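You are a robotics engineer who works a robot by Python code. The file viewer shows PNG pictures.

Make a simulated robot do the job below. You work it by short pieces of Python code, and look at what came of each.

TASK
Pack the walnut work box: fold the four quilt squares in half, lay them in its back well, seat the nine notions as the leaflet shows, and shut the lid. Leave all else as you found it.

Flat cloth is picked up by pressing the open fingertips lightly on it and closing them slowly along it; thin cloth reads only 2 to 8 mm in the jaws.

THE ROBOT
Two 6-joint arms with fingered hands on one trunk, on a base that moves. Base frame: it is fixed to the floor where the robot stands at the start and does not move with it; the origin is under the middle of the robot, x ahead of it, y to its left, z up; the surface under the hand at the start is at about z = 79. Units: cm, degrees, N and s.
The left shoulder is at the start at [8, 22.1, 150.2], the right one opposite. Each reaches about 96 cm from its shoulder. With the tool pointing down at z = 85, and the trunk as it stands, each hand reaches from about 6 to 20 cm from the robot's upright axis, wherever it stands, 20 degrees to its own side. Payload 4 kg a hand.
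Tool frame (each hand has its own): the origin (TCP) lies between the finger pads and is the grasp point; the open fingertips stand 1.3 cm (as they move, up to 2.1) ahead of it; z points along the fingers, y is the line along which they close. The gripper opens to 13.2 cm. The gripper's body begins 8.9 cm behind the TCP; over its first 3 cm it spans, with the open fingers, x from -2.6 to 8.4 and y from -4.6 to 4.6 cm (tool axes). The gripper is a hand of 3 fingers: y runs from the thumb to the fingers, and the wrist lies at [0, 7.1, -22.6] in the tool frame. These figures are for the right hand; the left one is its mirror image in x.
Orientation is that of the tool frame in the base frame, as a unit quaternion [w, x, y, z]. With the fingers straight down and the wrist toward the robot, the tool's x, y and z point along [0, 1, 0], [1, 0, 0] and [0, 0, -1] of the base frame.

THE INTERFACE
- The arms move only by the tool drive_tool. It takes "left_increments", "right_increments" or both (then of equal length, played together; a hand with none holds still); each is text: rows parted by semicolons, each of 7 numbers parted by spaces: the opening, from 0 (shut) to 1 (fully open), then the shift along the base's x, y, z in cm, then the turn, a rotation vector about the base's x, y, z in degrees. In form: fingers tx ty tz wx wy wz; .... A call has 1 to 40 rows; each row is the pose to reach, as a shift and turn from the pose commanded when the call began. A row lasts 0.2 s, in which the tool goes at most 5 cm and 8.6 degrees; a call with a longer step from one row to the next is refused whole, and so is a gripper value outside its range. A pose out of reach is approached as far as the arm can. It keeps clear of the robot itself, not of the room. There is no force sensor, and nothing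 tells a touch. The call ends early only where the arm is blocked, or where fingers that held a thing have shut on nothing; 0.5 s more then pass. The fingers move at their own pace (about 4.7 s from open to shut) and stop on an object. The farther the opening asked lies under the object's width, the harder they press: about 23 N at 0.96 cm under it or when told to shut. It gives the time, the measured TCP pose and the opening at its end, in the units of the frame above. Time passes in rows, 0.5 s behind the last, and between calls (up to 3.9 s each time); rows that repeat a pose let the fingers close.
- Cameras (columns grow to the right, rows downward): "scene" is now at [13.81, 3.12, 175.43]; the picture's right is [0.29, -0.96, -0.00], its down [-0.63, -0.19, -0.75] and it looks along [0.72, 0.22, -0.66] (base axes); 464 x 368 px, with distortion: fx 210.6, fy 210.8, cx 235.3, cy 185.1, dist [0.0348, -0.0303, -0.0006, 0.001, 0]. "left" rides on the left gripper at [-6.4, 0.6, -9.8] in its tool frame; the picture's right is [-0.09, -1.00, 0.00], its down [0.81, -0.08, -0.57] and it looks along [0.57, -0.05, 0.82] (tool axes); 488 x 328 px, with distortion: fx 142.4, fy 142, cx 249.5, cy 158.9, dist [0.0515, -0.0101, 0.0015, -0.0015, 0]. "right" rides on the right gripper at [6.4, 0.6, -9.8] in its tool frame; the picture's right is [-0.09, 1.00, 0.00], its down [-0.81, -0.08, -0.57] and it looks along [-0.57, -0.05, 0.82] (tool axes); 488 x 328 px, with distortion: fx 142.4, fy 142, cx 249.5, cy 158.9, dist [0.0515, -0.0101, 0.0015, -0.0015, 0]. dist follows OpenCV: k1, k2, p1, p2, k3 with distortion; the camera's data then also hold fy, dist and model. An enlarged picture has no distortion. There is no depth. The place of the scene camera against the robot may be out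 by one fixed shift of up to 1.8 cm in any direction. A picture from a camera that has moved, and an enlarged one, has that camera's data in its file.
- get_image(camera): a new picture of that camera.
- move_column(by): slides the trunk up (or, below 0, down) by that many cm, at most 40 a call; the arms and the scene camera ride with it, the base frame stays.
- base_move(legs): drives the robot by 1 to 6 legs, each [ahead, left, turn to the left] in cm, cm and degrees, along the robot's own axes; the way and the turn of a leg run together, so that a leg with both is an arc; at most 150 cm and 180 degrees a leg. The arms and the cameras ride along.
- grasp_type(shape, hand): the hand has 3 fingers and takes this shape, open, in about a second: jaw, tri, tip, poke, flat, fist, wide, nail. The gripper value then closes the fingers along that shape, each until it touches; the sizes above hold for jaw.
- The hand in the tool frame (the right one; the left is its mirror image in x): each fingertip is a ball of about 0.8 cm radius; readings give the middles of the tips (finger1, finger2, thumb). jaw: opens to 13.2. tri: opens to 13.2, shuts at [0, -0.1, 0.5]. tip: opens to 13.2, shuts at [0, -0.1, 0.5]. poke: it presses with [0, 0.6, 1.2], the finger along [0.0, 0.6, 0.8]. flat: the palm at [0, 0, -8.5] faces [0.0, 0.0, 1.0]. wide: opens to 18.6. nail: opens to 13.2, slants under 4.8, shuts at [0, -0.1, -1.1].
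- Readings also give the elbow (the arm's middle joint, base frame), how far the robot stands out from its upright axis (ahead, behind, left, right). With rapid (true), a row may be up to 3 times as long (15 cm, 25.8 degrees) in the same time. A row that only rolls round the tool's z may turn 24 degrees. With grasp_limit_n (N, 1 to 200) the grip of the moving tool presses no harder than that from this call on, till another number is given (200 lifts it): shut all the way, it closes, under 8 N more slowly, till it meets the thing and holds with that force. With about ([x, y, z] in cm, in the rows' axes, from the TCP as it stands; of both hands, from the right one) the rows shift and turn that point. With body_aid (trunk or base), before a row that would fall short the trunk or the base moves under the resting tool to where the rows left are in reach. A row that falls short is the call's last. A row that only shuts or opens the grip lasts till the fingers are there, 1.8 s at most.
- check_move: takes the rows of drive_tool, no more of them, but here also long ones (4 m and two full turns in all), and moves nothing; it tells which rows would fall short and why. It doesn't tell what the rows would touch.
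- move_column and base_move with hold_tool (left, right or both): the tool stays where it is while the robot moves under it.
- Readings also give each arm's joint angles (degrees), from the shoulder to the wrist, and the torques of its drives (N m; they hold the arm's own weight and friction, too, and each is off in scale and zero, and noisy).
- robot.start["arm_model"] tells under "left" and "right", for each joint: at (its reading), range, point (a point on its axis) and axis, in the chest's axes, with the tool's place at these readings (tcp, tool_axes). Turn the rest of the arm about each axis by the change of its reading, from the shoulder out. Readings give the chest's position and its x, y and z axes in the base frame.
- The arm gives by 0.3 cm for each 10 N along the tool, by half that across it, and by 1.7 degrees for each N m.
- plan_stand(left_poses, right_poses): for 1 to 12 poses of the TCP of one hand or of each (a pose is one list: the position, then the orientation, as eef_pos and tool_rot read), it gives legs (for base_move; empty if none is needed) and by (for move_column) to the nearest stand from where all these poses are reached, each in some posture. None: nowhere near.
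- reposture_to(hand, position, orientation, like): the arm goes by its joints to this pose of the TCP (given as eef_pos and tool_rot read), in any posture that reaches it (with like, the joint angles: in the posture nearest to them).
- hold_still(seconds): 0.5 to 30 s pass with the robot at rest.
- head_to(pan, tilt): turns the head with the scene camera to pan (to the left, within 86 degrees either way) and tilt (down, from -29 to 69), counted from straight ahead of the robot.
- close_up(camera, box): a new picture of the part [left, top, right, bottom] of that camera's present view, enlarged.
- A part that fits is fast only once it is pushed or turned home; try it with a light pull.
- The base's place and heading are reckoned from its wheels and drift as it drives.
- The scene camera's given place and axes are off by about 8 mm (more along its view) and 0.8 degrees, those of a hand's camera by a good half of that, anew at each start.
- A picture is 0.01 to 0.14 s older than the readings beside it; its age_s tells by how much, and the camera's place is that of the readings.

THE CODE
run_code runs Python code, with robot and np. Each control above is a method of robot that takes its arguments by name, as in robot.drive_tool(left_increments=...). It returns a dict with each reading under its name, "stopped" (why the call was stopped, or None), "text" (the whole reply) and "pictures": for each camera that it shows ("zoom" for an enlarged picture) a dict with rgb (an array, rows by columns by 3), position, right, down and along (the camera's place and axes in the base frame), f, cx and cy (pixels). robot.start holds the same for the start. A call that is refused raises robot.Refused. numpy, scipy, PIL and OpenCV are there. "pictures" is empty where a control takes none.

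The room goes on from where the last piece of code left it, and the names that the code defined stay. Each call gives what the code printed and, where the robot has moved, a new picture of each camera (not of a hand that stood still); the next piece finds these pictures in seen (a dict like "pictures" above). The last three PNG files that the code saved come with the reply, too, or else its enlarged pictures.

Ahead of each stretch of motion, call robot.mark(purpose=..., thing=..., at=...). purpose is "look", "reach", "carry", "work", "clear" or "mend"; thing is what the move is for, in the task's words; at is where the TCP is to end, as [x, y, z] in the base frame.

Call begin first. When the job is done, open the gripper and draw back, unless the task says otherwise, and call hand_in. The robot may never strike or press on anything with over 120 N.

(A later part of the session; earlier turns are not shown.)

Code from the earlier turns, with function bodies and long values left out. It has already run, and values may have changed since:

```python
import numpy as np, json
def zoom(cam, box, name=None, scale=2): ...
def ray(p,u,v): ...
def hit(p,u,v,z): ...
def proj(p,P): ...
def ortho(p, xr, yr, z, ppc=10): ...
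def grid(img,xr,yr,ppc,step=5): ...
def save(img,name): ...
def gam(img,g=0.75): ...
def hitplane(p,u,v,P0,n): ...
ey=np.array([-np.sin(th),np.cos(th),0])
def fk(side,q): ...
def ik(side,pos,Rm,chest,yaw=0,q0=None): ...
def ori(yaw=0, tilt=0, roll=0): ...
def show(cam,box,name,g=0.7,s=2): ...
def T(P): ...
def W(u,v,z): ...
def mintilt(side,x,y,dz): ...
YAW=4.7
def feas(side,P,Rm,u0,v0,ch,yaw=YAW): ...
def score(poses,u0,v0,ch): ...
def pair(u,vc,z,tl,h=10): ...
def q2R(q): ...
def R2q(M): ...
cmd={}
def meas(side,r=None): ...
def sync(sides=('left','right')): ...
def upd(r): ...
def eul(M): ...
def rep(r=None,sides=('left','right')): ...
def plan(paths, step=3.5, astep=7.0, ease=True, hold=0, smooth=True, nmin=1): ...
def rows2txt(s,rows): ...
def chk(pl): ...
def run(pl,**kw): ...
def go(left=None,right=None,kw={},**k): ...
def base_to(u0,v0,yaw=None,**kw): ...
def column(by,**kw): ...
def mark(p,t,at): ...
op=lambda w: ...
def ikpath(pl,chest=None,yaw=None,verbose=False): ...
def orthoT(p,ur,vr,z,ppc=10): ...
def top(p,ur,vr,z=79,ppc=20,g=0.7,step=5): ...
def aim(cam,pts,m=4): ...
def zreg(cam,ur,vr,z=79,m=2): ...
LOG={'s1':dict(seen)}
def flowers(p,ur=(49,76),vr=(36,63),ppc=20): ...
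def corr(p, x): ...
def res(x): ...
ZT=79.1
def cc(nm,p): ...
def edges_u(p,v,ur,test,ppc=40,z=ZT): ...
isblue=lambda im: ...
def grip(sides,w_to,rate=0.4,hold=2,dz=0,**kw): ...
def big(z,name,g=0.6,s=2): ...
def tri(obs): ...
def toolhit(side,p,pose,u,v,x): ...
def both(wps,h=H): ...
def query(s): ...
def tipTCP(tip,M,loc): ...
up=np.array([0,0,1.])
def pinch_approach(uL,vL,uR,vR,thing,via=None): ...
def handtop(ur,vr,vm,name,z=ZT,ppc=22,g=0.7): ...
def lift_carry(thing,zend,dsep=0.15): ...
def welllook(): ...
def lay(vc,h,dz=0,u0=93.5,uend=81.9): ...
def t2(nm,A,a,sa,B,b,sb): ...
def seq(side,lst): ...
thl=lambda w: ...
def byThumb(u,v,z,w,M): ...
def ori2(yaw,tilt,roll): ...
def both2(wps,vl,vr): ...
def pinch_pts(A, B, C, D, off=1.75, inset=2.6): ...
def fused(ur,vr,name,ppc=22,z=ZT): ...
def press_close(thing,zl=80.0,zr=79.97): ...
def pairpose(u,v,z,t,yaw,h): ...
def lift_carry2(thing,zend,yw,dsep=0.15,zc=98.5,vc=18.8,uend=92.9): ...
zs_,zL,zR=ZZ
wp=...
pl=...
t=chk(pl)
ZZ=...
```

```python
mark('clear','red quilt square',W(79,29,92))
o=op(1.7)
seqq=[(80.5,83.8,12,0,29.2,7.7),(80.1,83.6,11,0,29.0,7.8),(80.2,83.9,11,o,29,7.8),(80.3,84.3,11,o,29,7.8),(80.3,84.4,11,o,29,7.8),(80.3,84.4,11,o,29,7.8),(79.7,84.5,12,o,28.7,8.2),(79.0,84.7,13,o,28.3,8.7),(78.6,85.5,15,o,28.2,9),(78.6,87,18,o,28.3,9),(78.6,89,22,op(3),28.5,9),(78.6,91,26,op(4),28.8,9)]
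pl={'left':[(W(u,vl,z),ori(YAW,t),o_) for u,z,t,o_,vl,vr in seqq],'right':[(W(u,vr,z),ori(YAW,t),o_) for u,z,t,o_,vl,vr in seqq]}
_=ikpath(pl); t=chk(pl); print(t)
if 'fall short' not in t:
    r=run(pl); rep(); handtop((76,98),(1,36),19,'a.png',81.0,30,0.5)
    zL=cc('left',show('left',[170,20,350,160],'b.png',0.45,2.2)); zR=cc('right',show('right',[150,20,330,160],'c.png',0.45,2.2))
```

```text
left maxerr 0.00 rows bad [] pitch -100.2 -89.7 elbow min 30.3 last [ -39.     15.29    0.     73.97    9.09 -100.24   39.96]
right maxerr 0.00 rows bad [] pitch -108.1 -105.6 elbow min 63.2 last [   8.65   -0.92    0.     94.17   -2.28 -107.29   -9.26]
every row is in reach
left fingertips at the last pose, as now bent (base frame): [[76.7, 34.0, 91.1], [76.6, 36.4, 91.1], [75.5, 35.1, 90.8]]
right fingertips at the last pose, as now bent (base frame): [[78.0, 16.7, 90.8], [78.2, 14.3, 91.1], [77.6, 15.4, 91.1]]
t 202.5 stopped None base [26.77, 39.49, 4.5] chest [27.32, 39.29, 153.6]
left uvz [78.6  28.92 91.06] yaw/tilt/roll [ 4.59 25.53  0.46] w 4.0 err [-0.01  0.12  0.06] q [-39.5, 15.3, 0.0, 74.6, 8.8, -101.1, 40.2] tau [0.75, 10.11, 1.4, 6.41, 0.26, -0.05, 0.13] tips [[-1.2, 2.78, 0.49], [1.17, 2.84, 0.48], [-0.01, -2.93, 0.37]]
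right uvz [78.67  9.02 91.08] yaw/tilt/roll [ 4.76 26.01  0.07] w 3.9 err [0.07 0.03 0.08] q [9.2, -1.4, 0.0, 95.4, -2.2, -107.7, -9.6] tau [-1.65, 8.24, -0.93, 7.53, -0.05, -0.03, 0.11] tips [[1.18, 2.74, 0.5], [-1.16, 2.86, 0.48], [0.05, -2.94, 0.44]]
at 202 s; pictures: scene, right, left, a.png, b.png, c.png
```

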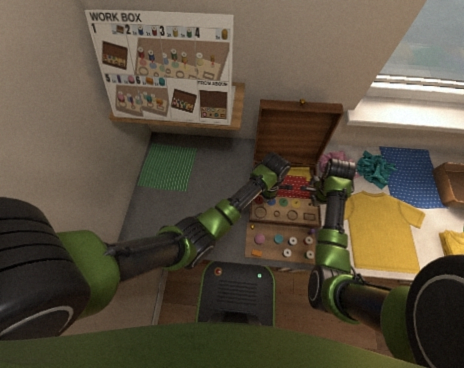

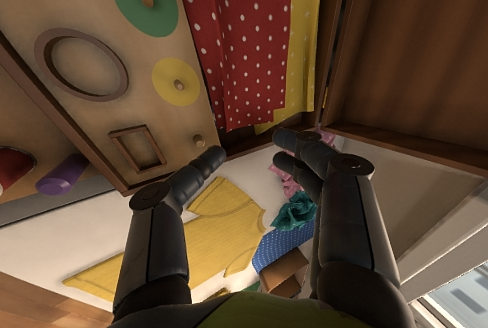

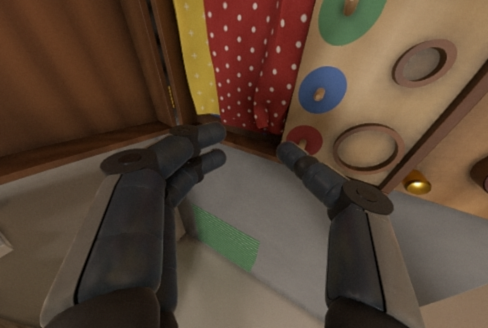

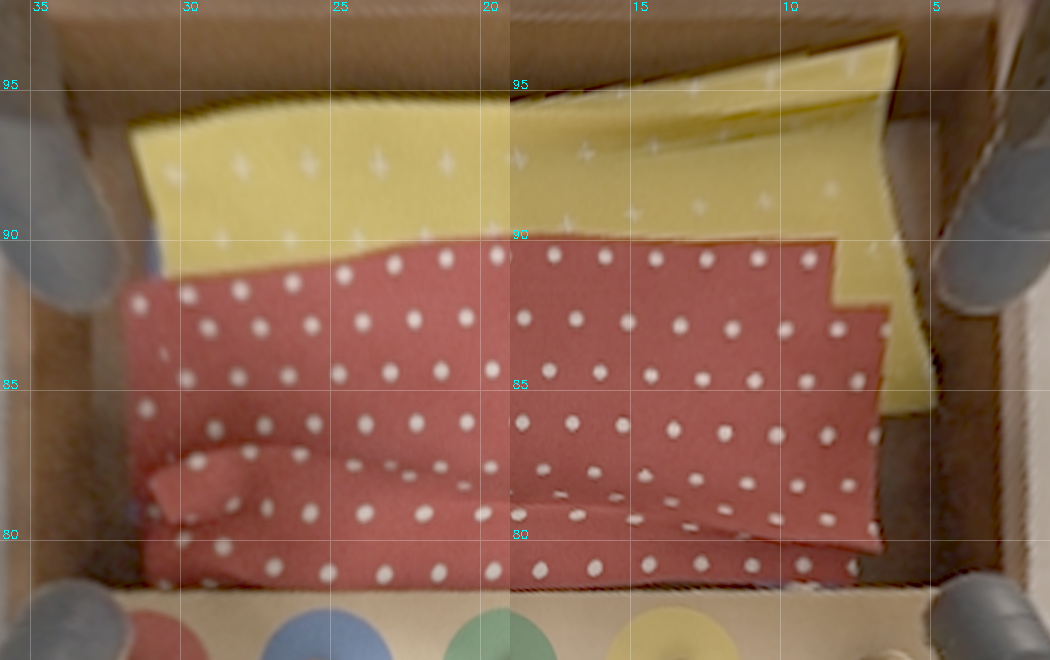

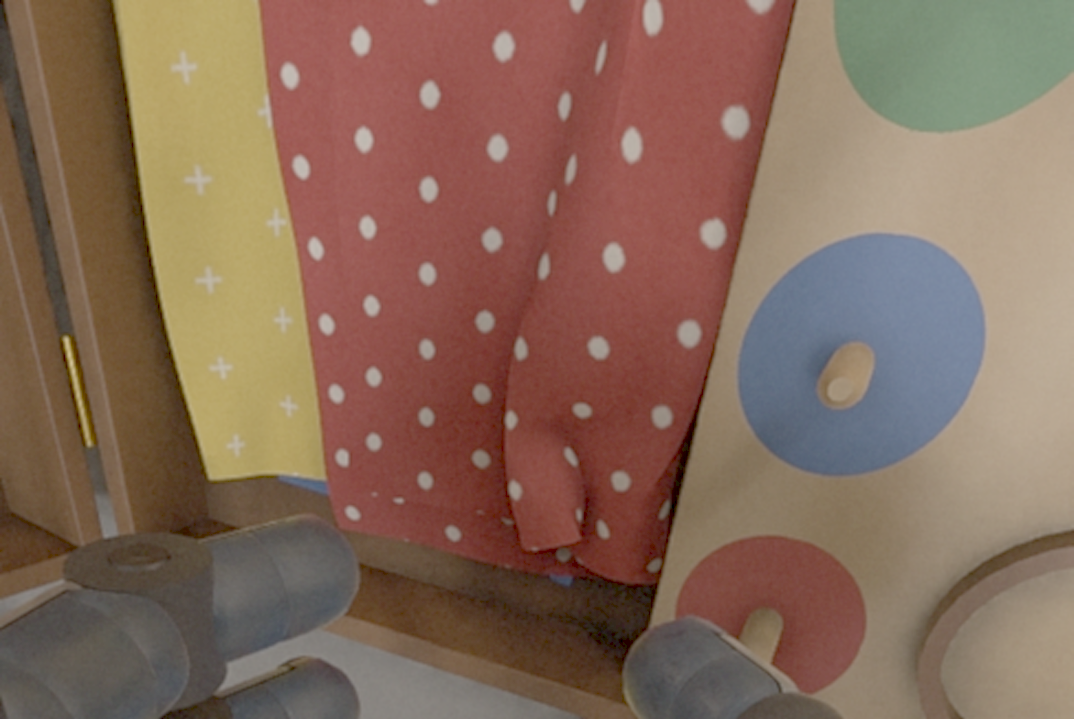

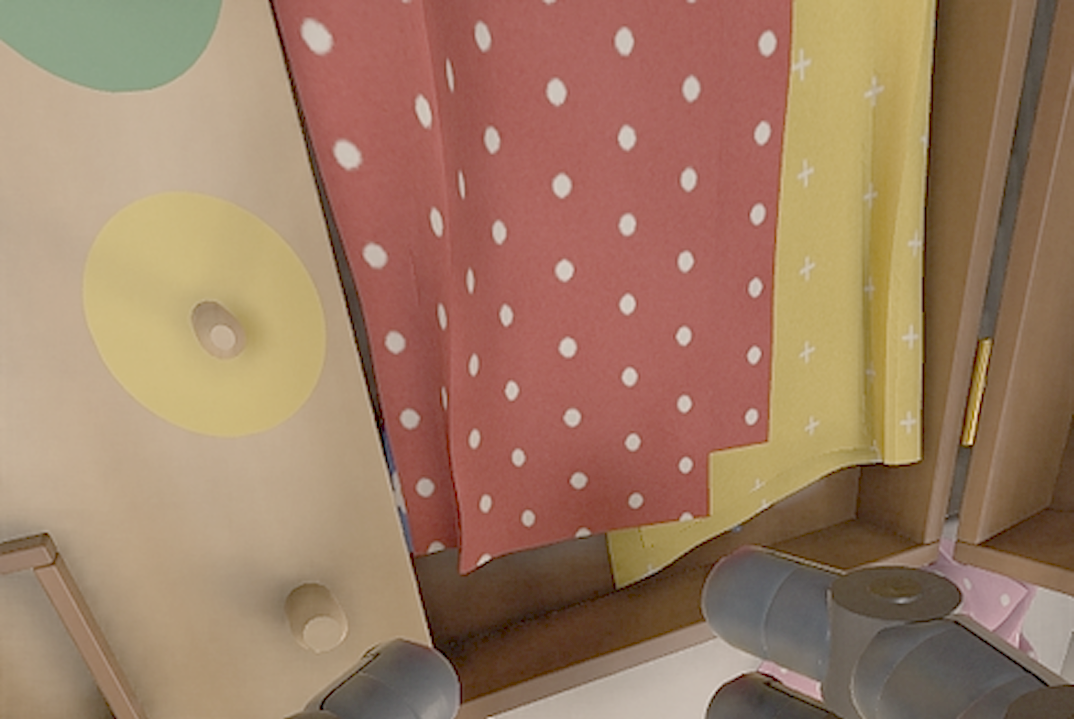

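```python
TH4=np.array([0,-2.93,0.37])
M30=ori(YAW,30); g0=tipTCP(W(81.7,68.0,ZT+0.8),M30,TH4); g1=tipTCP(W(57.0,42.1,ZT+0.8),M30,TH4)
mark('reach','green quilt square',g0)
pl=plan({'left':[(W(80,45,90),M30,None),(g0+4*up-2.5*ey,M30,None),(g0+0.8*up,M30,None),(g0-0.25*up,M30,None)]},step=[4,4,1.8,0.5])
_=ikpath(pl); r=run(pl); rep(sides=['left'])
mark('work','green quilt square (draw it out of the corner)',g1)
pl=plan({'left':[(g1-0.25*up,M30,None)]},step=2.5)
_=ikpath(pl); r=run(pl); rep(sides=['left'])
ur=(46,86); vr=(32,72)
z=zreg('scene',ur,vr); save(np.hstack([top(cc('scene',z),ur,vr,ZT,14),top(cc('left',robot.get_image(camera='left')['pictures']['left']),ur,vr,ZT,14)]),'a.png')
```

```text
left maxerr 0.00 rows bad [] pitch -101.5 -84.3 elbow min 64.9 last [ 12.71   9.4    0.    64.86  -2.21 -84.26 -12.09]
t 206.0 stopped None base [26.76, 39.49, 4.6] chest [27.09, 39.37, 153.61]
left uvz [83.89 68.14 81.74] yaw/tilt/roll [ 4.8 29.7  0.4] w 3.97 err [-0.18  0.12  0.3 ] q [12.2, 8.8, 0.0, 66.6, -2.5, -85.4, -11.8] tau [0.71, 7.97, 1.66, 4.57, 0.29, 0.63, 0.13] tips [[-1.2, 2.78, 0.49], [1.17, 2.84, 0.48], [-0.05, -2.7, 0.37]]
left maxerr 0.00 rows bad [] pitch -86.9 -82.2 elbow min 66.5 last [-45.98 -18.83   0.    93.88   7.42 -82.24  44.62]
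t 209.8 stopped None base [26.77, 39.5, 4.6] chest [27.13, 39.47, 153.61]
left uvz [59.48 42.39 81.82] yaw/tilt/roll [ 4.71 30.15  0.66] w 3.97 err [0.11 0.3  0.38] q [-46.8, -19.2, 0.0, 95.1, 6.7, -83.2, 45.5] tau [-1.0, -1.87, 1.56, 2.56, 2.32, 0.06, -0.38] tips [[-1.2, 2.78, 0.49], [1.17, 2.84, 0.48], [-0.02, -2.83, 0.44]]
at 210 s; pictures: scene, left, a.png
```

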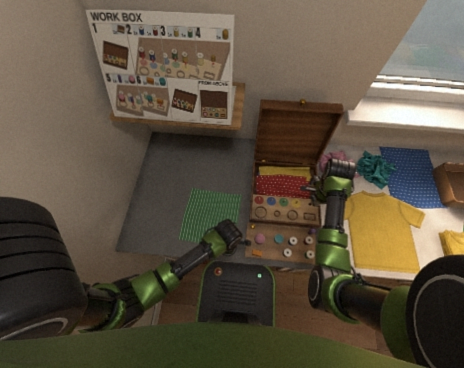

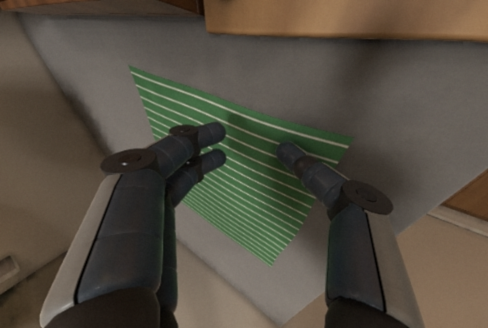

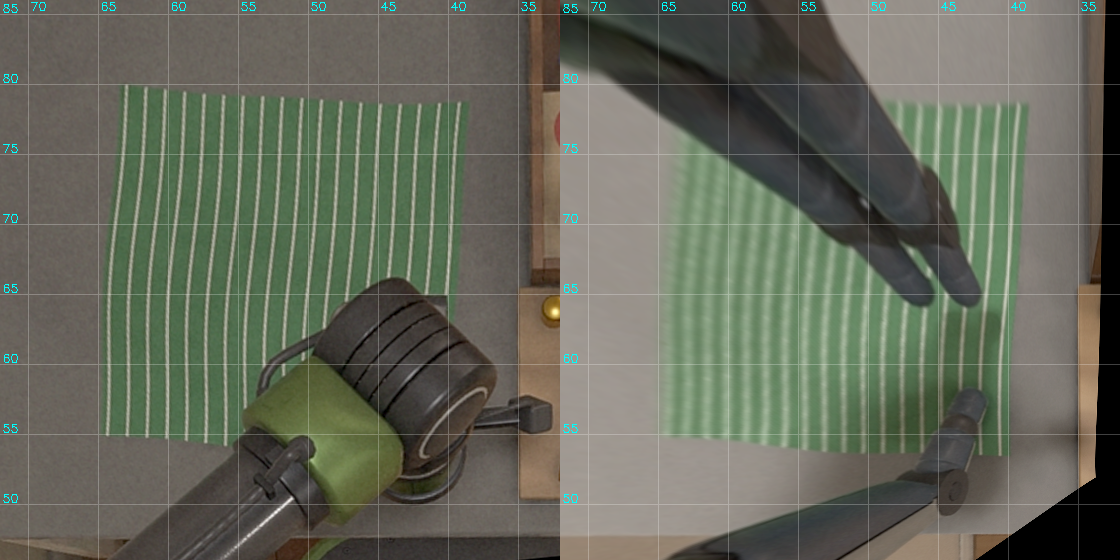

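```python
pL_,pR_,yw=pinch_pts((53.5,40.1),(78.7,38.7),(80.0,63.8),(54.9,64.9),off=1.4,inset=2.75); print(pL_,pR_,yw)
o5=op(4.5)
pl=plan({'left':[(cmd['left'][0]+2.5*up+0.5*ey,None,o5),(W(65,55,85),ori(yw,14),o5),(W(*pL_,83.8),ori(yw,7),o5),(W(*pL_,82.6),ori(yw,3),o5),(W(*pL_,81.2),ori(yw,0.5),o5)],
         'right':[(W(78,11,91),None,o5),(W(73,25,90.5),ori(YAW,22),o5),(W(69,37,87.5),ori(yw,13),o5),(W(*pR_,83.5),ori(yw,4),o5),(W(*pR_,81.2),ori(yw,0.5),o5)]},step=[1.5,3.5,3,2.5,1.0],astep=6.5)
_=ikpath(pl); t=chk(pl); print(len(pl['left']),t)
if 'fall short' not in t:
    mark('reach','green quilt square',W(*pL_,80.0))
    r=run(pl); rep()
    ur=(50,84); vr=(34,70); handtop(ur,vr,52,'a.png')
```

```text
[68.7  61.54] [67.65 42.07] 1.6030131945312398
left maxerr 0.00 rows bad [] pitch -115.0 -83.6 elbow min 71.6 last [   3.15    2.97    0.     71.64   -4.28 -114.12   -6.5 ]
right maxerr 0.00 rows bad [] pitch -111.2 -101.8 elbow min 53.3 last [ -36.17   16.81    0.     53.35   24.34 -101.84   37.38]
17 every row is in reach
left fingertips at the last pose, as now bent (base frame): [[66.3, 65.8, 80.8], [66.2, 68.2, 80.8], [60.6, 66.9, 80.8]]
right fingertips at the last pose, as now bent (base frame): [[66.8, 48.8, 80.8], [66.9, 46.4, 80.8], [61.1, 47.4, 80.7]]
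t 214.2 stopped None base [26.77, 39.49, 4.5] chest [27.23, 39.54, 153.6]
left uvz [68.64 61.6  81.26] yaw/tilt/roll [1.62 0.73 0.07] w 4.58 err [-0.07  0.06  0.06] q [3.0, 1.9, 0.0, 73.6, -4.4, -114.5, -6.5] tau [0.76, 5.97, 1.5, 5.29, 0.32, -0.34, 0.18] tips [[-1.17, 2.96, 0.53], [1.15, 3.11, 0.51], [-0.05, -3.18, 0.36]]
right uvz [67.75 42.12 81.28] yaw/tilt/roll [1.62 0.89 0.07] w 4.32 err [0.1  0.06 0.08] q [-36.3, 15.5, 0.0, 56.0, 24.3, -102.3, 38.0] tau [-0.59, 12.98, -0.61, 6.15, 0.15, -0.38, -0.02] tips [[1.18, 3.0, 0.53], [-1.15, 2.98, 0.47], [-0.02, -3.08, 0.49]]
at 214 s; pictures: scene, right, left, a.png
```

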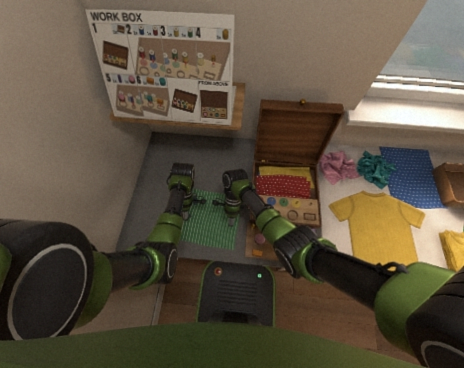

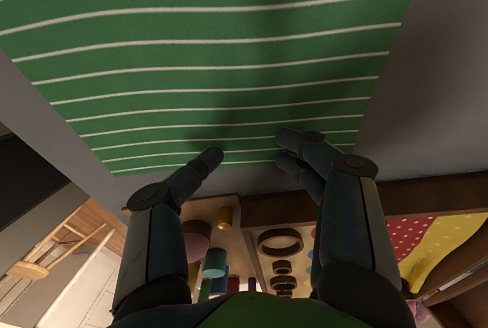

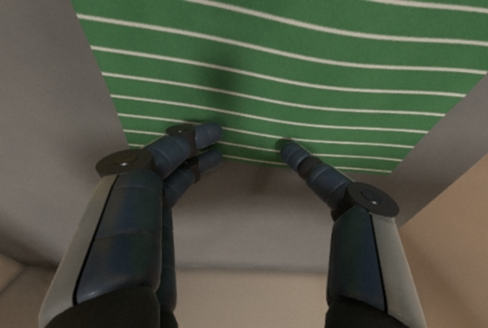

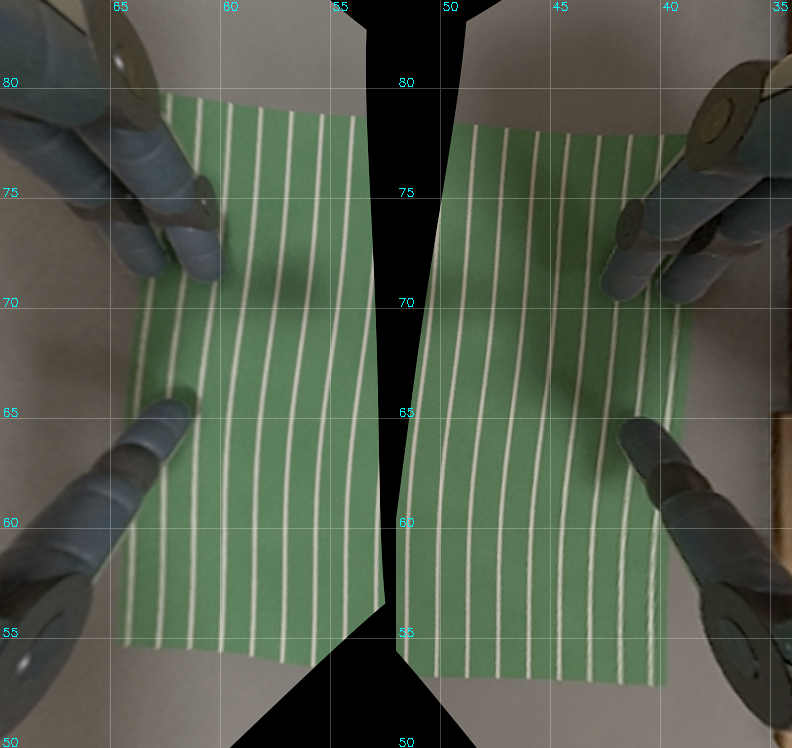

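```python
yw=0.3
mark('work','green quilt square (fold in half)',W(68.4,61.2,80))
r=go(left=[(W(68.45,61.15,80.85),ori(yw,0.4),None),(W(68.45,61.15,80.0),None,None)],right=[(W(66.8,41.55,80.85),ori(yw,0.3),None),(W(66.8,41.55,79.95),None,None)],step=[1.1,0.45]); rep()
if not r['stopped']:
    r=grip(['left','right'],0,rate=0.4,hold=1); rep()
handtop(ur,vr,52,'a.png'); z=zreg('scene',ur,vr); save(top(cc('scene',z),ur,vr,ZT,22),'b.png')
```

```text
t 215.6 stopped None base [26.76, 39.49, 4.5] chest [27.01, 39.43, 153.63]
left uvz [68.41 61.15 80.46] yaw/tilt/roll [0.41 0.32 0.16] w 4.67 err [-0.04 -0.    0.46] q [2.1, 2.6, 0.0, 71.1, -4.7, -113.1, -6.7] tau [-0.11, 3.89, 1.71, 3.01, 0.86, 0.68, -0.12] tips [[-1.17, 2.96, 0.53], [1.15, 3.11, 0.51], [-0.05, -3.18, 0.36]]
right uvz [66.9  41.52 80.44] yaw/tilt/roll [ 0.16  0.49 -0.  ] w 4.48 err [ 0.1  -0.02  0.49] q [-36.1, 14.8, 0.0, 55.2, 24.9, -101.0, 38.5] tau [-1.01, 9.72, -0.74, 3.01, 0.23, 0.7, -0.17] tips [[1.18, 3.0, 0.53], [-1.15, 2.98, 0.47], [-0.06, -3.06, 0.39]]
t 218.9 stopped None base [26.77, 39.49, 4.5] chest [27.19, 39.46, 153.6]
left uvz [68.52 61.08 80.28] yaw/tilt/roll [0.32 0.57 0.08] w 0.86 err [ 0.07 -0.06  0.28] q [2.0, 2.4, 0.0, 71.2, -4.6, -112.6, -6.7] tau [1.41, 2.82, 1.53, 3.55, -0.12, -0.3, 0.17] tips [[-1.17, 0.86, 0.31], [1.2, 0.81, 0.29], [-0.09, -0.38, 0.05]]
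right uvz [66.99 41.59 80.19] yaw/tilt/roll [0.32 0.73 0.08] w 0.93 err [0.19 0.06 0.24] q [-36.2, 14.8, 0.0, 54.9, 24.8, -100.4, 38.4] tau [-0.96, 9.88, -0.75, 3.86, 0.42, -0.39, 0.25] tips [[1.21, 0.7, 0.28], [-1.12, 0.73, 0.33], [-0.02, -0.58, -0.02]]
at 219 s; pictures: scene, right, left, a.png, b.png
```

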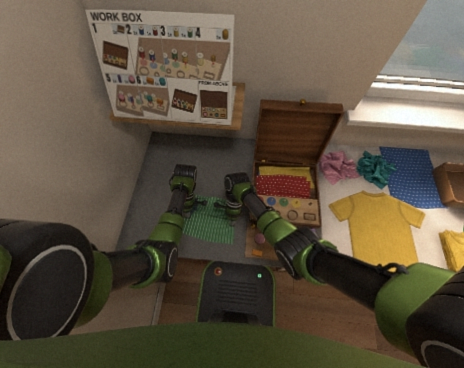

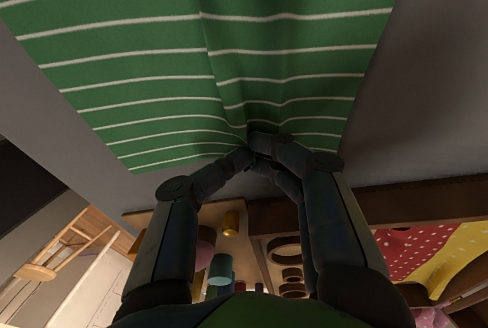

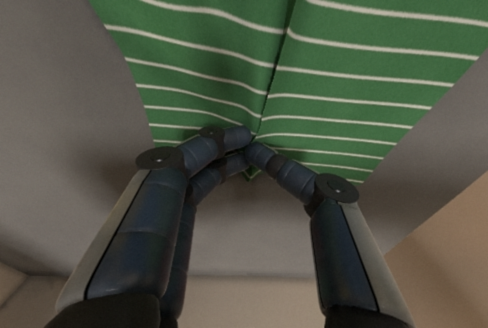

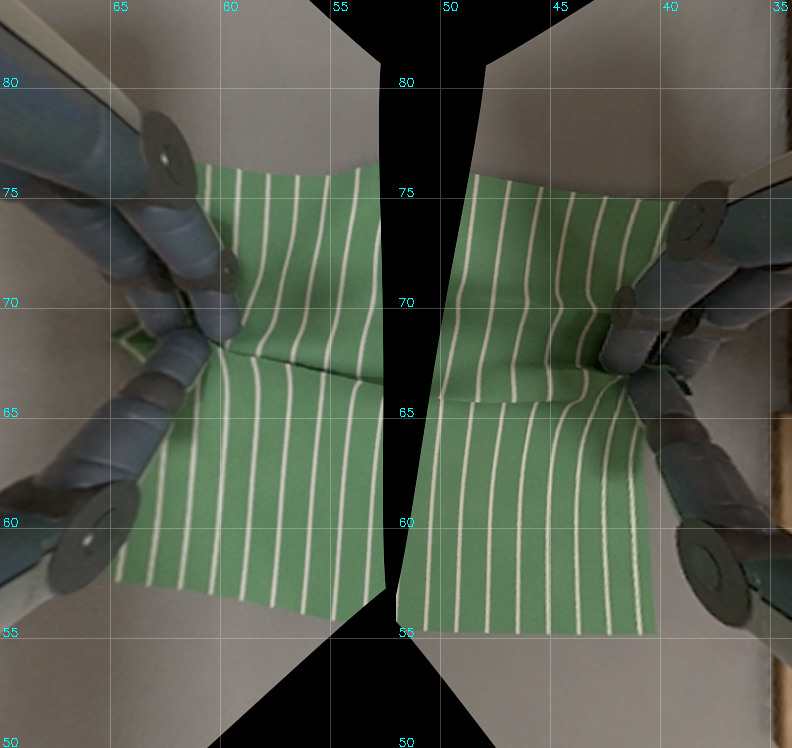

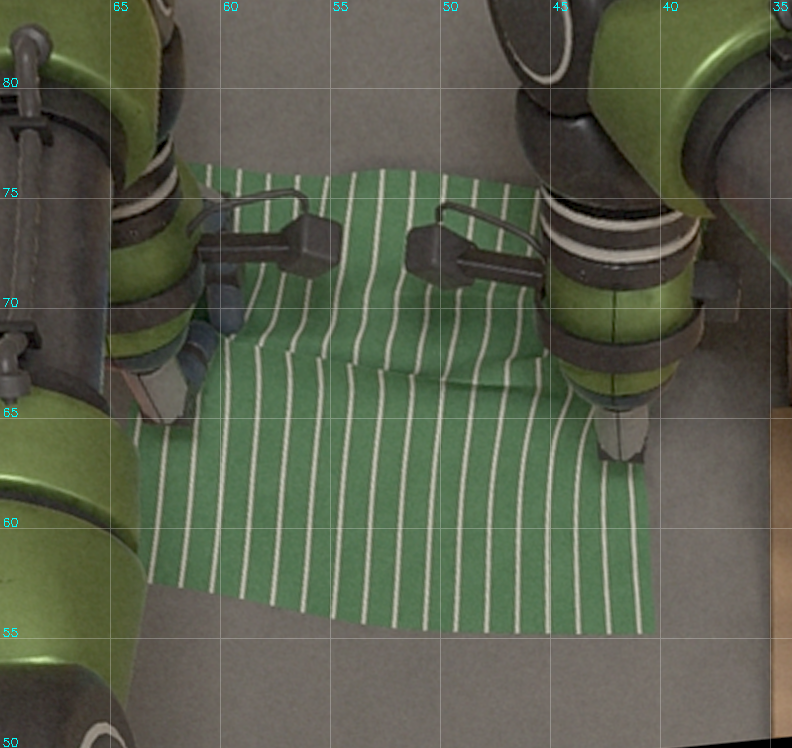

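```python
pl,H=lift_carry2('green quilt square',96.3,yw,dsep=0.05,zc=99.2,vc=18.9,uend=94.2); print(H,np.max([np.linalg.norm(a[0]-b[0]) for a,b in zip(pl['left'],pl['right'])]))
_=ikpath(pl); t=chk(pl); print(len(pl['left']),t)
if 'fall short' not in t:
    r=run(pl); rep(); ZZ=welllook()
```

```text
9.884664457926363 19.786476278724944
left maxerr 0.00 rows bad [] pitch -113.3 -92.7 elbow min 50.0 last [-30.9   35.62   0.    50.02   4.25 -92.69  31.05]
right maxerr 0.00 rows bad [] pitch -110.7 -100.2 elbow min 55.1 last [   6.52   19.98    0.     75.16   -1.   -103.31   -6.88]
25 every row is in reach
left fingertips at the last pose, as now bent (base frame): [[92.5, 35.3, 96.6], [92.3, 37.7, 96.5], [91.2, 36.4, 96.2]]
right fingertips at the last pose, as now bent (base frame): [[93.8, 18.0, 96.5], [93.9, 15.6, 96.5], [92.8, 16.7, 96.1]]
t 225.6 stopped None base [26.77, 39.49, 4.5] chest [27.4, 39.3, 153.6]
left uvz [94.2 28.8 96.4] yaw/tilt/roll [ 4.93 31.89  0.45] w 0.51 err [-0.    0.01  0.1 ] q [-31.5, 34.7, 0.0, 52.5, 3.8, -94.2, 31.7] tau [1.91, 15.98, 1.44, 5.97, -0.01, 0.03, 0.2] tips [[-1.16, 0.72, 0.36], [1.21, 0.55, 0.33], [0.02, -0.31, -0.08]]
right uvz [94.29  9.01 96.39] yaw/tilt/roll [ 4.9  32.48  0.01] w 0.77 err [0.09 0.01 0.09] q [6.8, 18.7, 0.0, 77.8, -0.9, -103.8, -7.2] tau [0.01, 15.37, -0.77, 8.32, -0.3, -0.01, 0.18] tips [[1.21, 0.74, 0.22], [-1.19, 0.58, 0.27], [0.01, -0.57, 0.0]]
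at 226 s; pictures: scene, right, left, a.png, b.png, c.png
```

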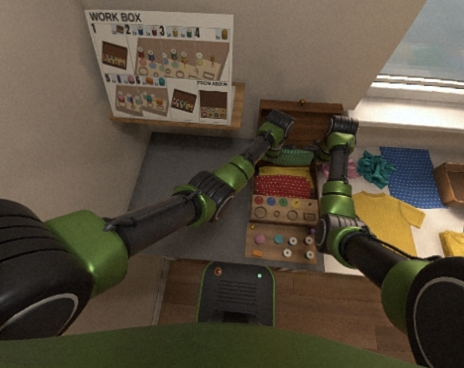

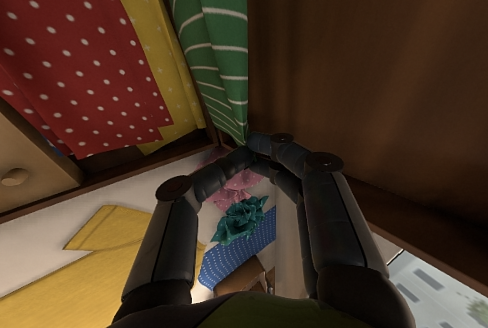

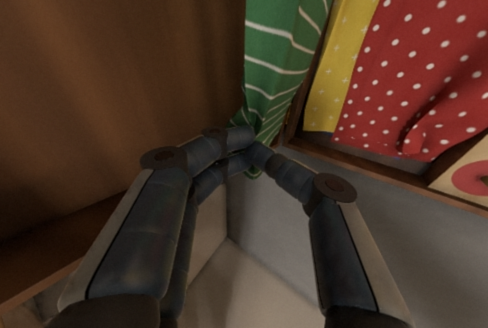

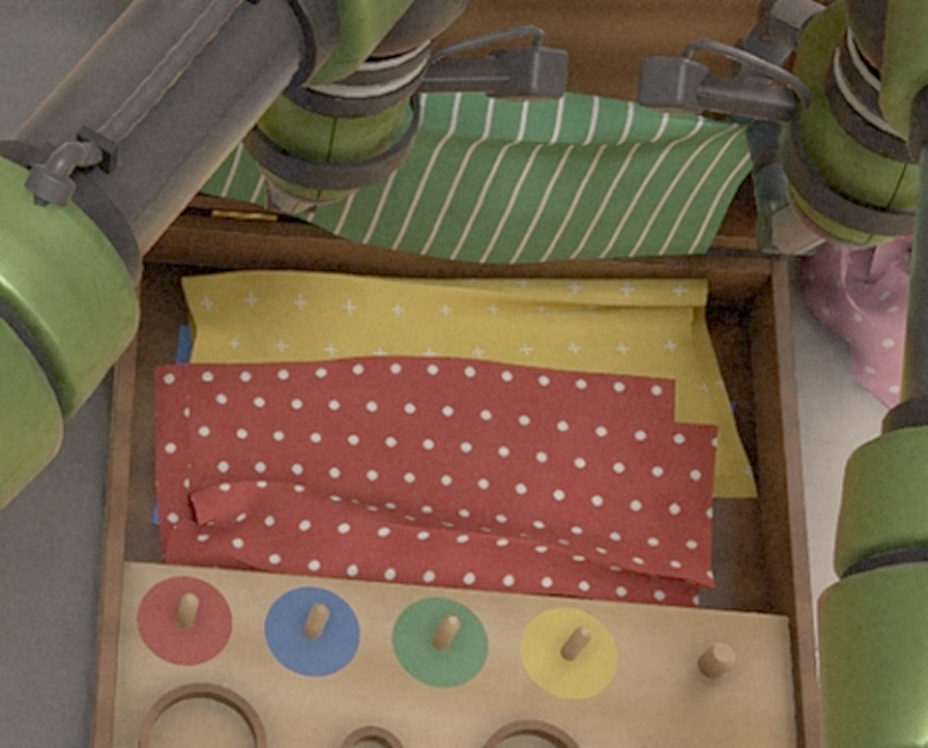

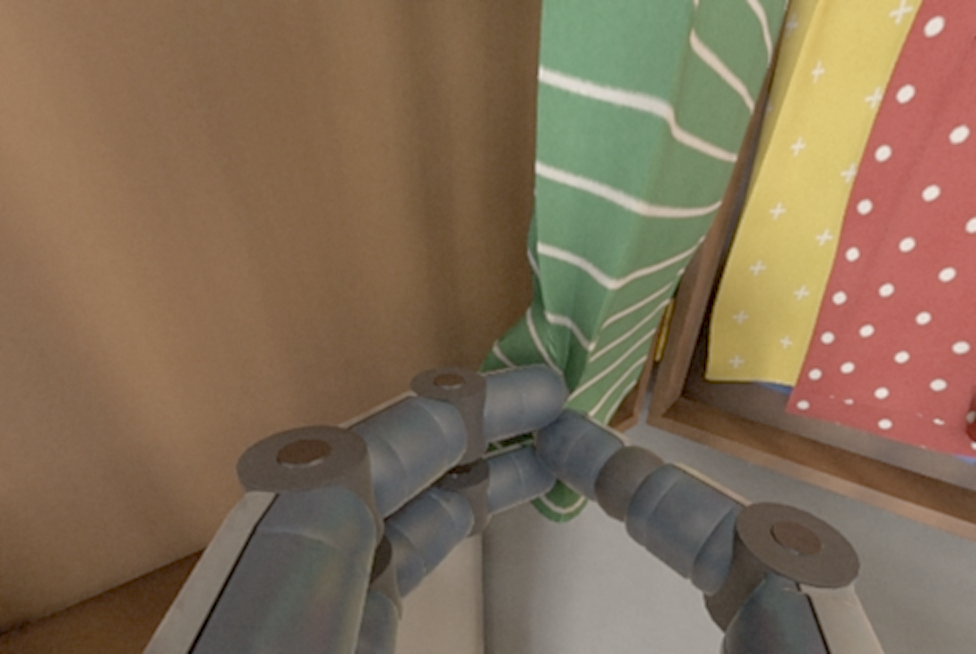

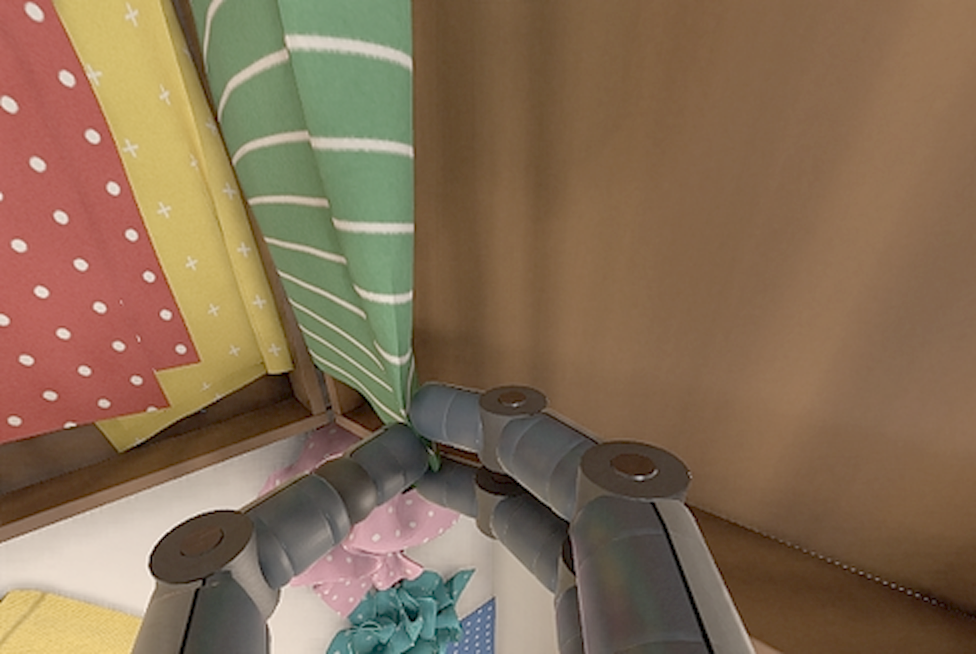

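```python
pl=plan(both([(92.6,18.6,95.0,30,None),(89.6,18.5,92.2,26,None),(86.3,18.5,88.9,21,None),(83.6,18.5,86.5,16,None),(81.8,18.5,85.2,13,None)],H),step=[1.1,1.4,1.4,1.3,0.9])
_=ikpath(pl); t=chk(pl); print(len(pl['left']),t)
if 'fall short' not in t:
    mark('carry','green quilt square',pl['left'][-1][0])
    r=run(pl); rep(); ZZ=welllook()
```

```text
left maxerr 0.00 rows bad [] pitch -93.6 -90.9 elbow min 33.0 last [-33.74  34.8    0.    33.03  14.81 -90.91  31.14]
right maxerr 0.00 rows bad [] pitch -107.0 -103.7 elbow min 65.7 last [   7.51   14.33    0.     65.72   -3.69 -107.02   -7.94]
15 every row is in reach
left fingertips at the last pose, as now bent (base frame): [[80.0, 33.9, 85.1], [79.7, 36.3, 85.1], [78.9, 35.0, 85.2]]
right fingertips at the last pose, as now bent (base frame): [[81.5, 16.6, 85.2], [81.5, 14.1, 85.1], [80.4, 15.3, 85.1]]
t 229.8 stopped None base [26.77, 39.49, 4.5] chest [27.35, 39.29, 153.6]
left uvz [81.79 28.4  85.3 ] yaw/tilt/roll [ 4.84 13.26  0.17] w 0.51 err [-0.01  0.02  0.1 ] q [-34.3, 33.5, 0.0, 36.3, 14.5, -92.2, 32.1] tau [1.53, 13.61, 1.37, 5.36, 0.17, -0.4, 0.28] tips [[-1.16, 0.72, 0.36], [1.21, 0.55, 0.33], [0.02, -0.31, -0.08]]
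right uvz [81.81  8.64 85.29] yaw/tilt/roll [ 4.99 13.5   0.06] w 0.74 err [0.01 0.02 0.09] q [8.0, 13.2, 0.0, 68.1, -3.8, -107.4, -8.5] tau [-0.13, 12.3, -0.51, 7.39, -0.29, -0.04, 0.23] tips [[1.16, 0.73, 0.3], [-1.19, 0.58, 0.27], [0.01, -0.57, 0.0]]
at 230 s; pictures: scene, right, left, a.png, b.png, c.png
```

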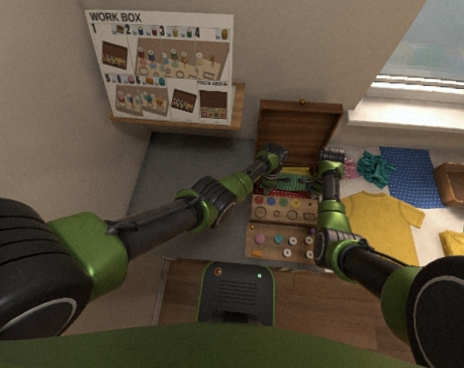

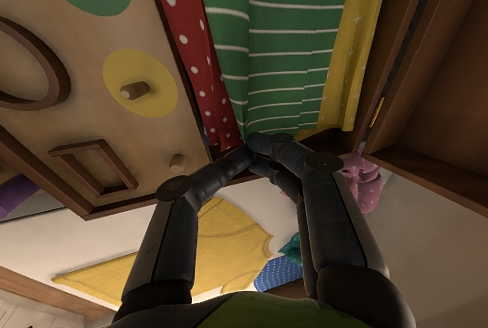

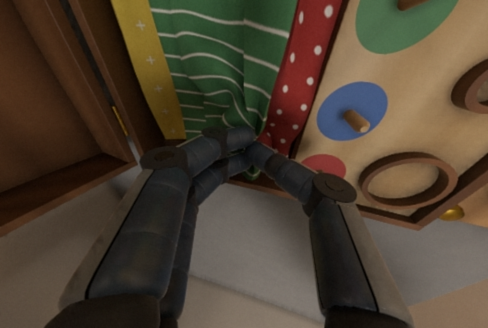

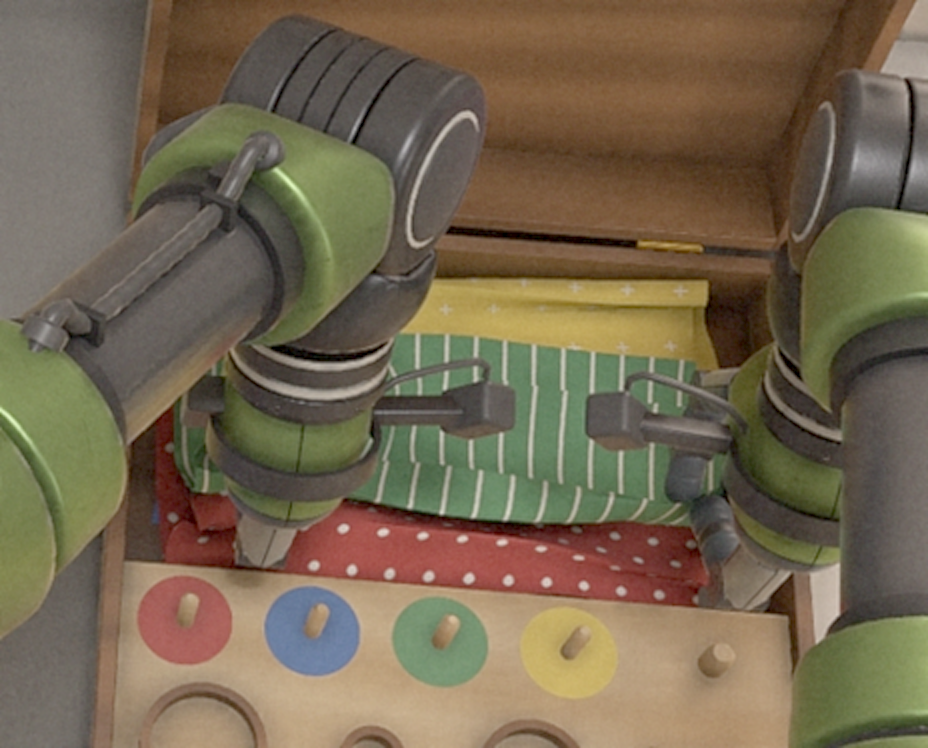

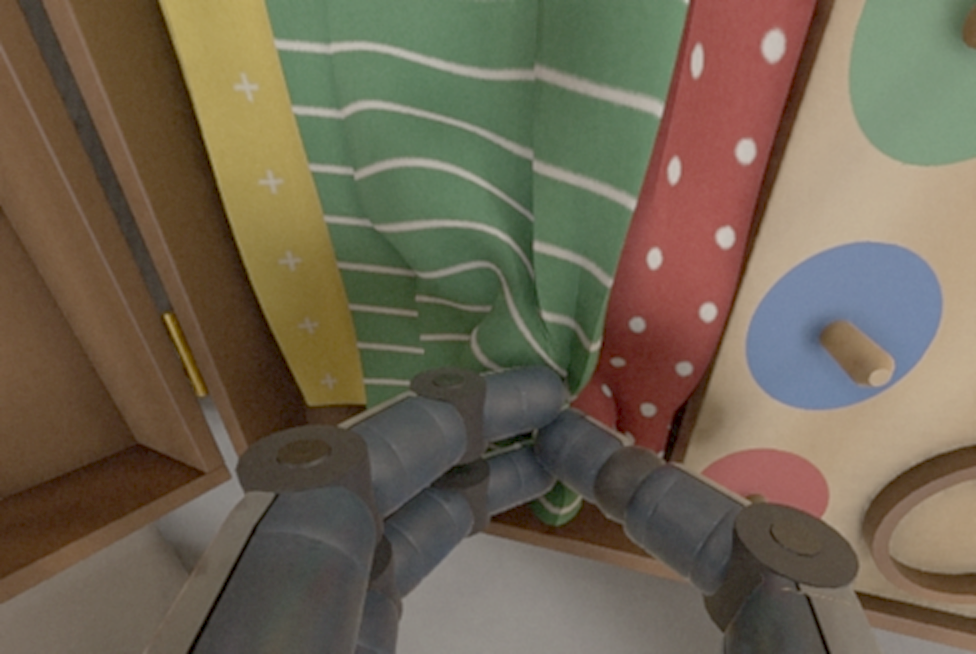

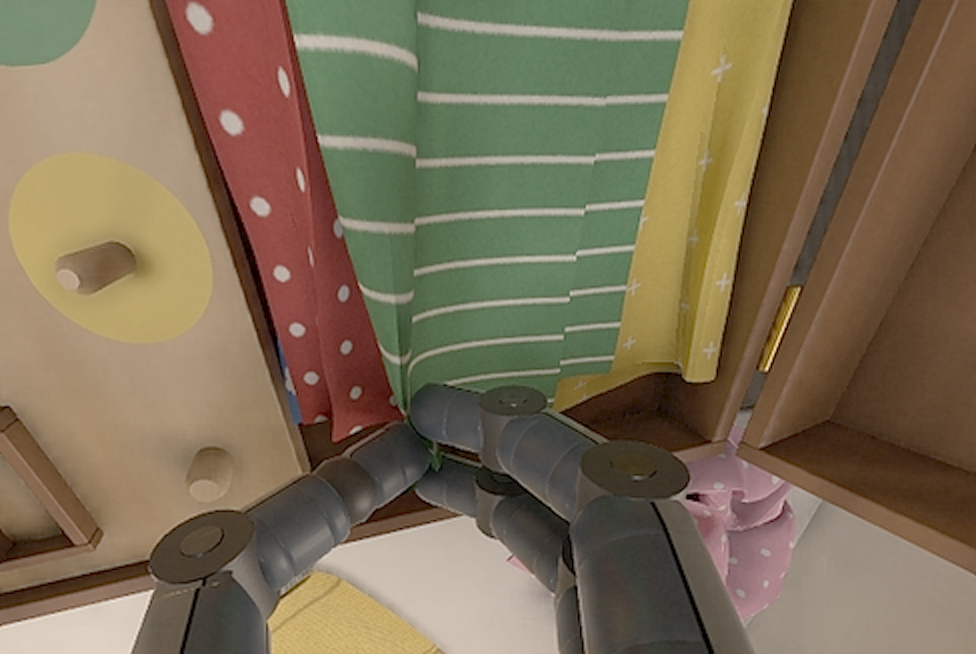

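```python
mark('clear','green quilt square',W(79,28.4,92))
o=op(1.8)
seqq=[(81.0,84.7,12,0),(80.3,84.3,11,0),(80.0,84.2,11,0),(80.1,84.4,11,o),(80.2,84.6,11,o),(80.2,84.7,11,o),(80.2,84.7,11,o),(79.6,84.9,12,o),(79.0,85.1,13,o),(78.6,85.9,15,o),(78.6,87.3,18,o),(78.6,89,22,op(3)),(78.6,91,26,op(4))]
pl={'left':[(W(u,28.3,z),ori(YAW,t),o_) for u,z,t,o_ in seqq],'right':[(W(u,8.7,z),ori(YAW,t),o_) for u,z,t,o_ in seqq]}
_=ikpath(pl); t=chk(pl); print(t)
if 'fall short' not in t:
    r=run(pl); rep(); handtop((76,98),(1,36),19,'a.png',82,30,0.5)
    zL=cc('left',show('left',[170,20,350,160],'b.png',0.45,2.2)); zR=cc('right',show('right',[150,20,330,160],'c.png',0.45,2.2))
```

```text
left maxerr 0.00 rows bad [] pitch -100.0 -90.5 elbow min 30.6 last [-39.47  15.82   0.    73.23   9.17 -99.96  40.4 ]
right maxerr 0.00 rows bad [] pitch -108.6 -107.2 elbow min 64.9 last [   9.11   -0.87    0.     94.11   -2.39 -107.27   -9.73]
every row is in reach
left fingertips at the last pose, as now bent (base frame): [[76.9, 33.5, 91.1], [76.6, 35.9, 91.1], [75.7, 34.6, 90.9]]
right fingertips at the last pose, as now bent (base frame): [[78.3, 16.4, 91.1], [78.3, 14.0, 91.0], [77.2, 15.1, 90.8]]
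t 233.0 stopped None base [26.76, 39.49, 4.6] chest [27.23, 39.3, 153.6]
left uvz [78.57 28.37 91.14] yaw/tilt/roll [ 4.83 25.87  0.39] w 3.94 err [-0.04  0.06  0.14] q [-40.0, 15.8, 0.0, 73.9, 9.0, -100.7, 41.0] tau [0.63, 10.03, 1.5, 6.4, 0.24, 0.07, 0.13] tips [[-1.25, 2.83, 0.52], [1.14, 2.85, 0.44], [0.0, -2.91, 0.43]]
right uvz [78.63  8.71 91.1 ] yaw/tilt/roll [ 5.03 26.35  0.15] w 4.0 err [0.03 0.01 0.1 ] q [9.8, -1.4, 0.0, 95.4, -2.3, -107.4, -10.4] tau [0.17, 8.43, -1.01, 7.19, 0.08, 0.07, 0.17] tips [[1.2, 2.78, 0.5], [-1.16, 2.74, 0.46], [0.02, -2.92, 0.41]]
at 233 s; pictures: scene, right, left, a.png, b.png, c.png
```

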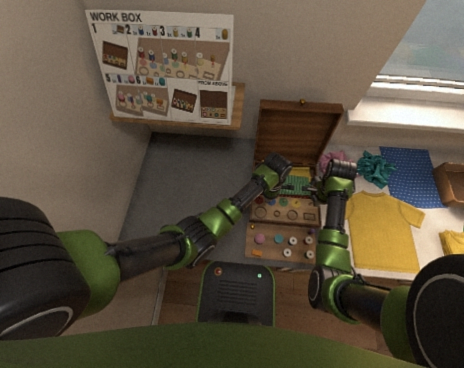

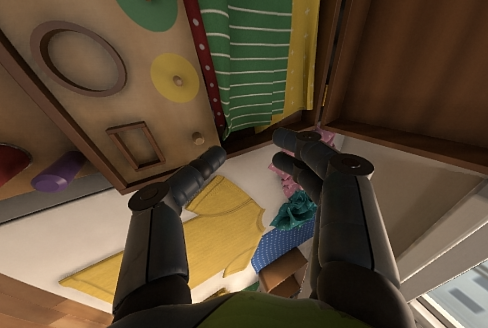

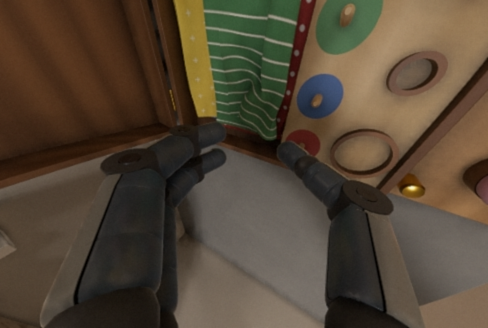

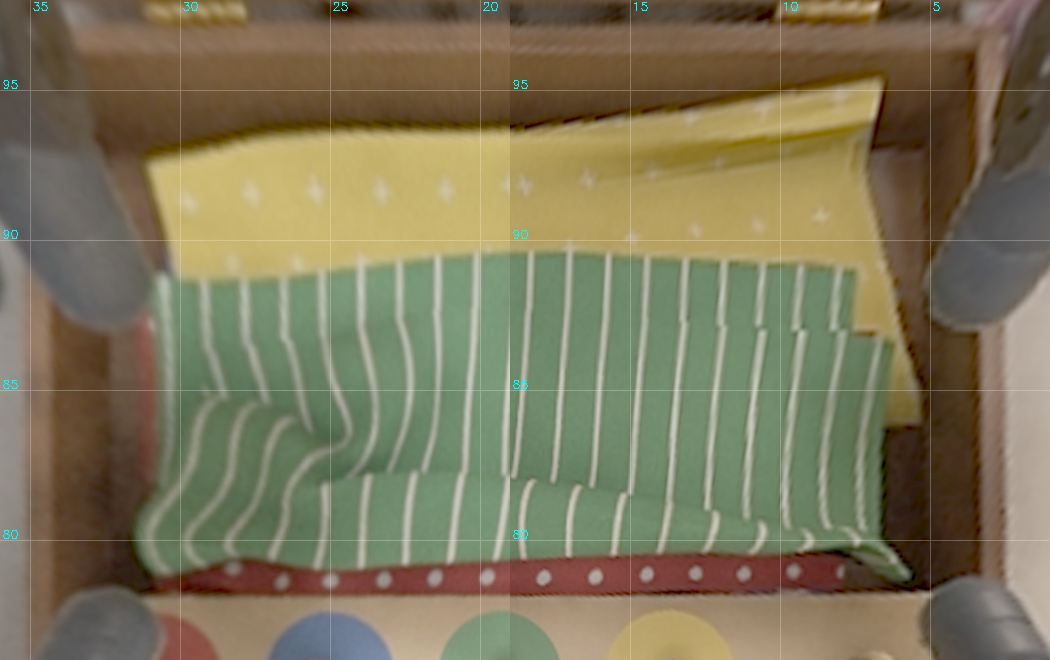

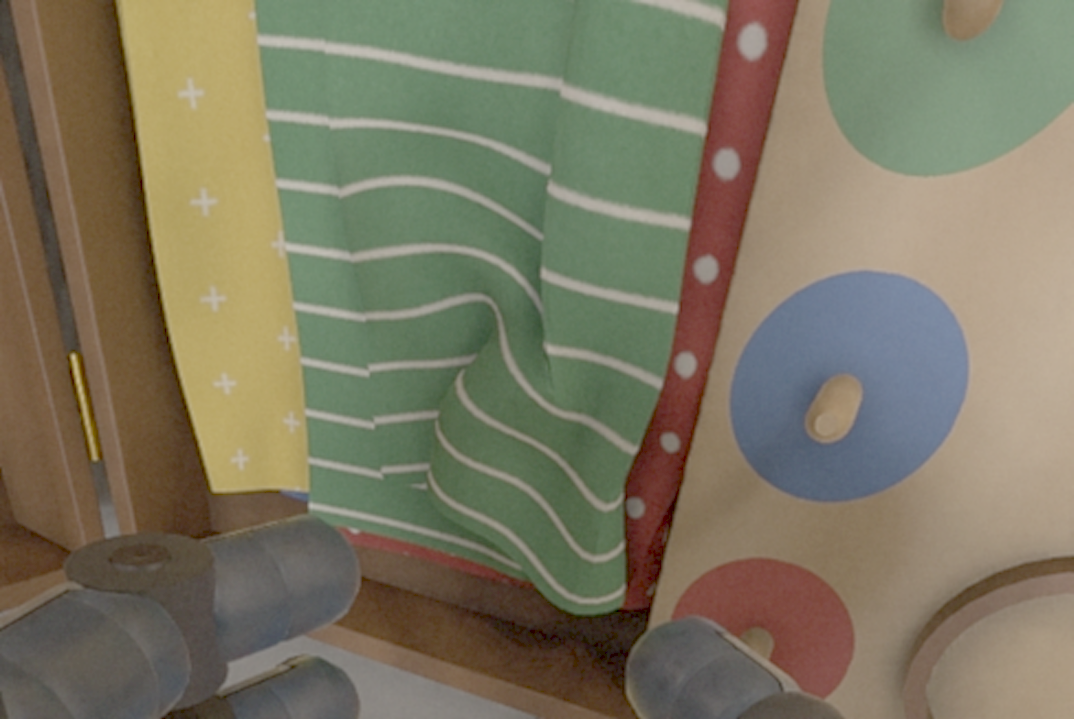

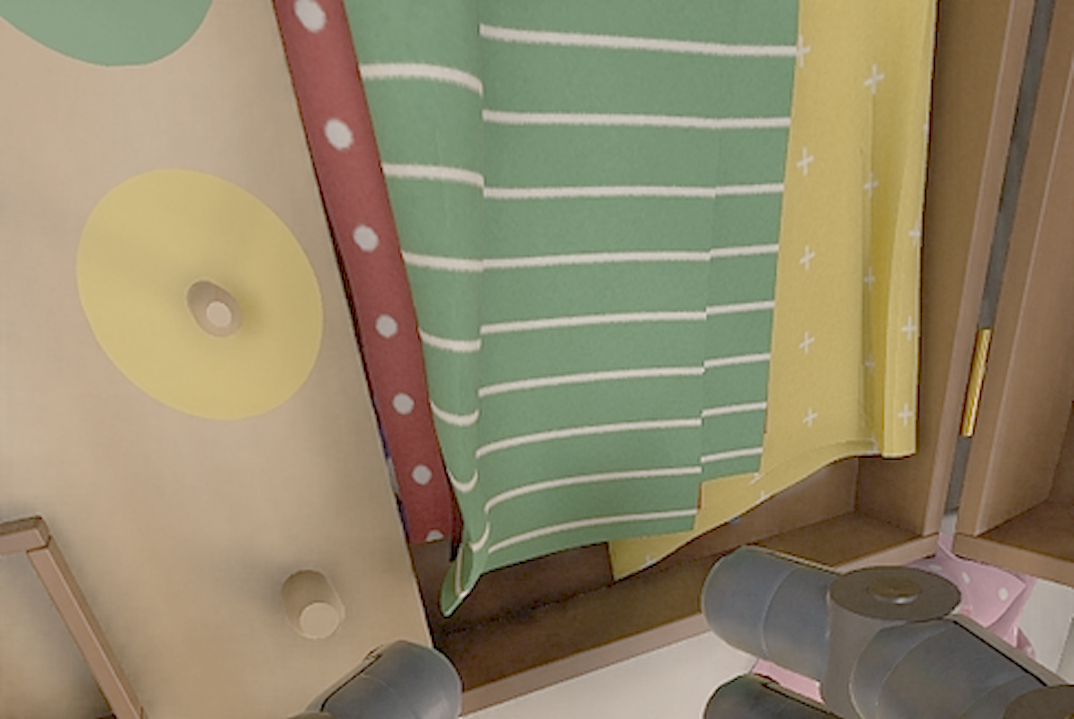

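```python
LOG['s7']=dict(seen)
zN=cc('scene',big(aim('scene',[W(u,v,zz) for u in (49,66) for v in (2,36) for zz in (79,85)]),'a.png',0.65,2.5))
zI=cc('scene',big(aim('scene',[W(u,v,zz) for u in (65,80) for v in (2,36) for zz in (82,85)]),'b.png',0.65,2.5))
zR=cc('right',show('right',[0,0,240,200],'c.png',0.55,2.2))
```

```text
at 233 s; pictures: a.png, b.png, c.png
```

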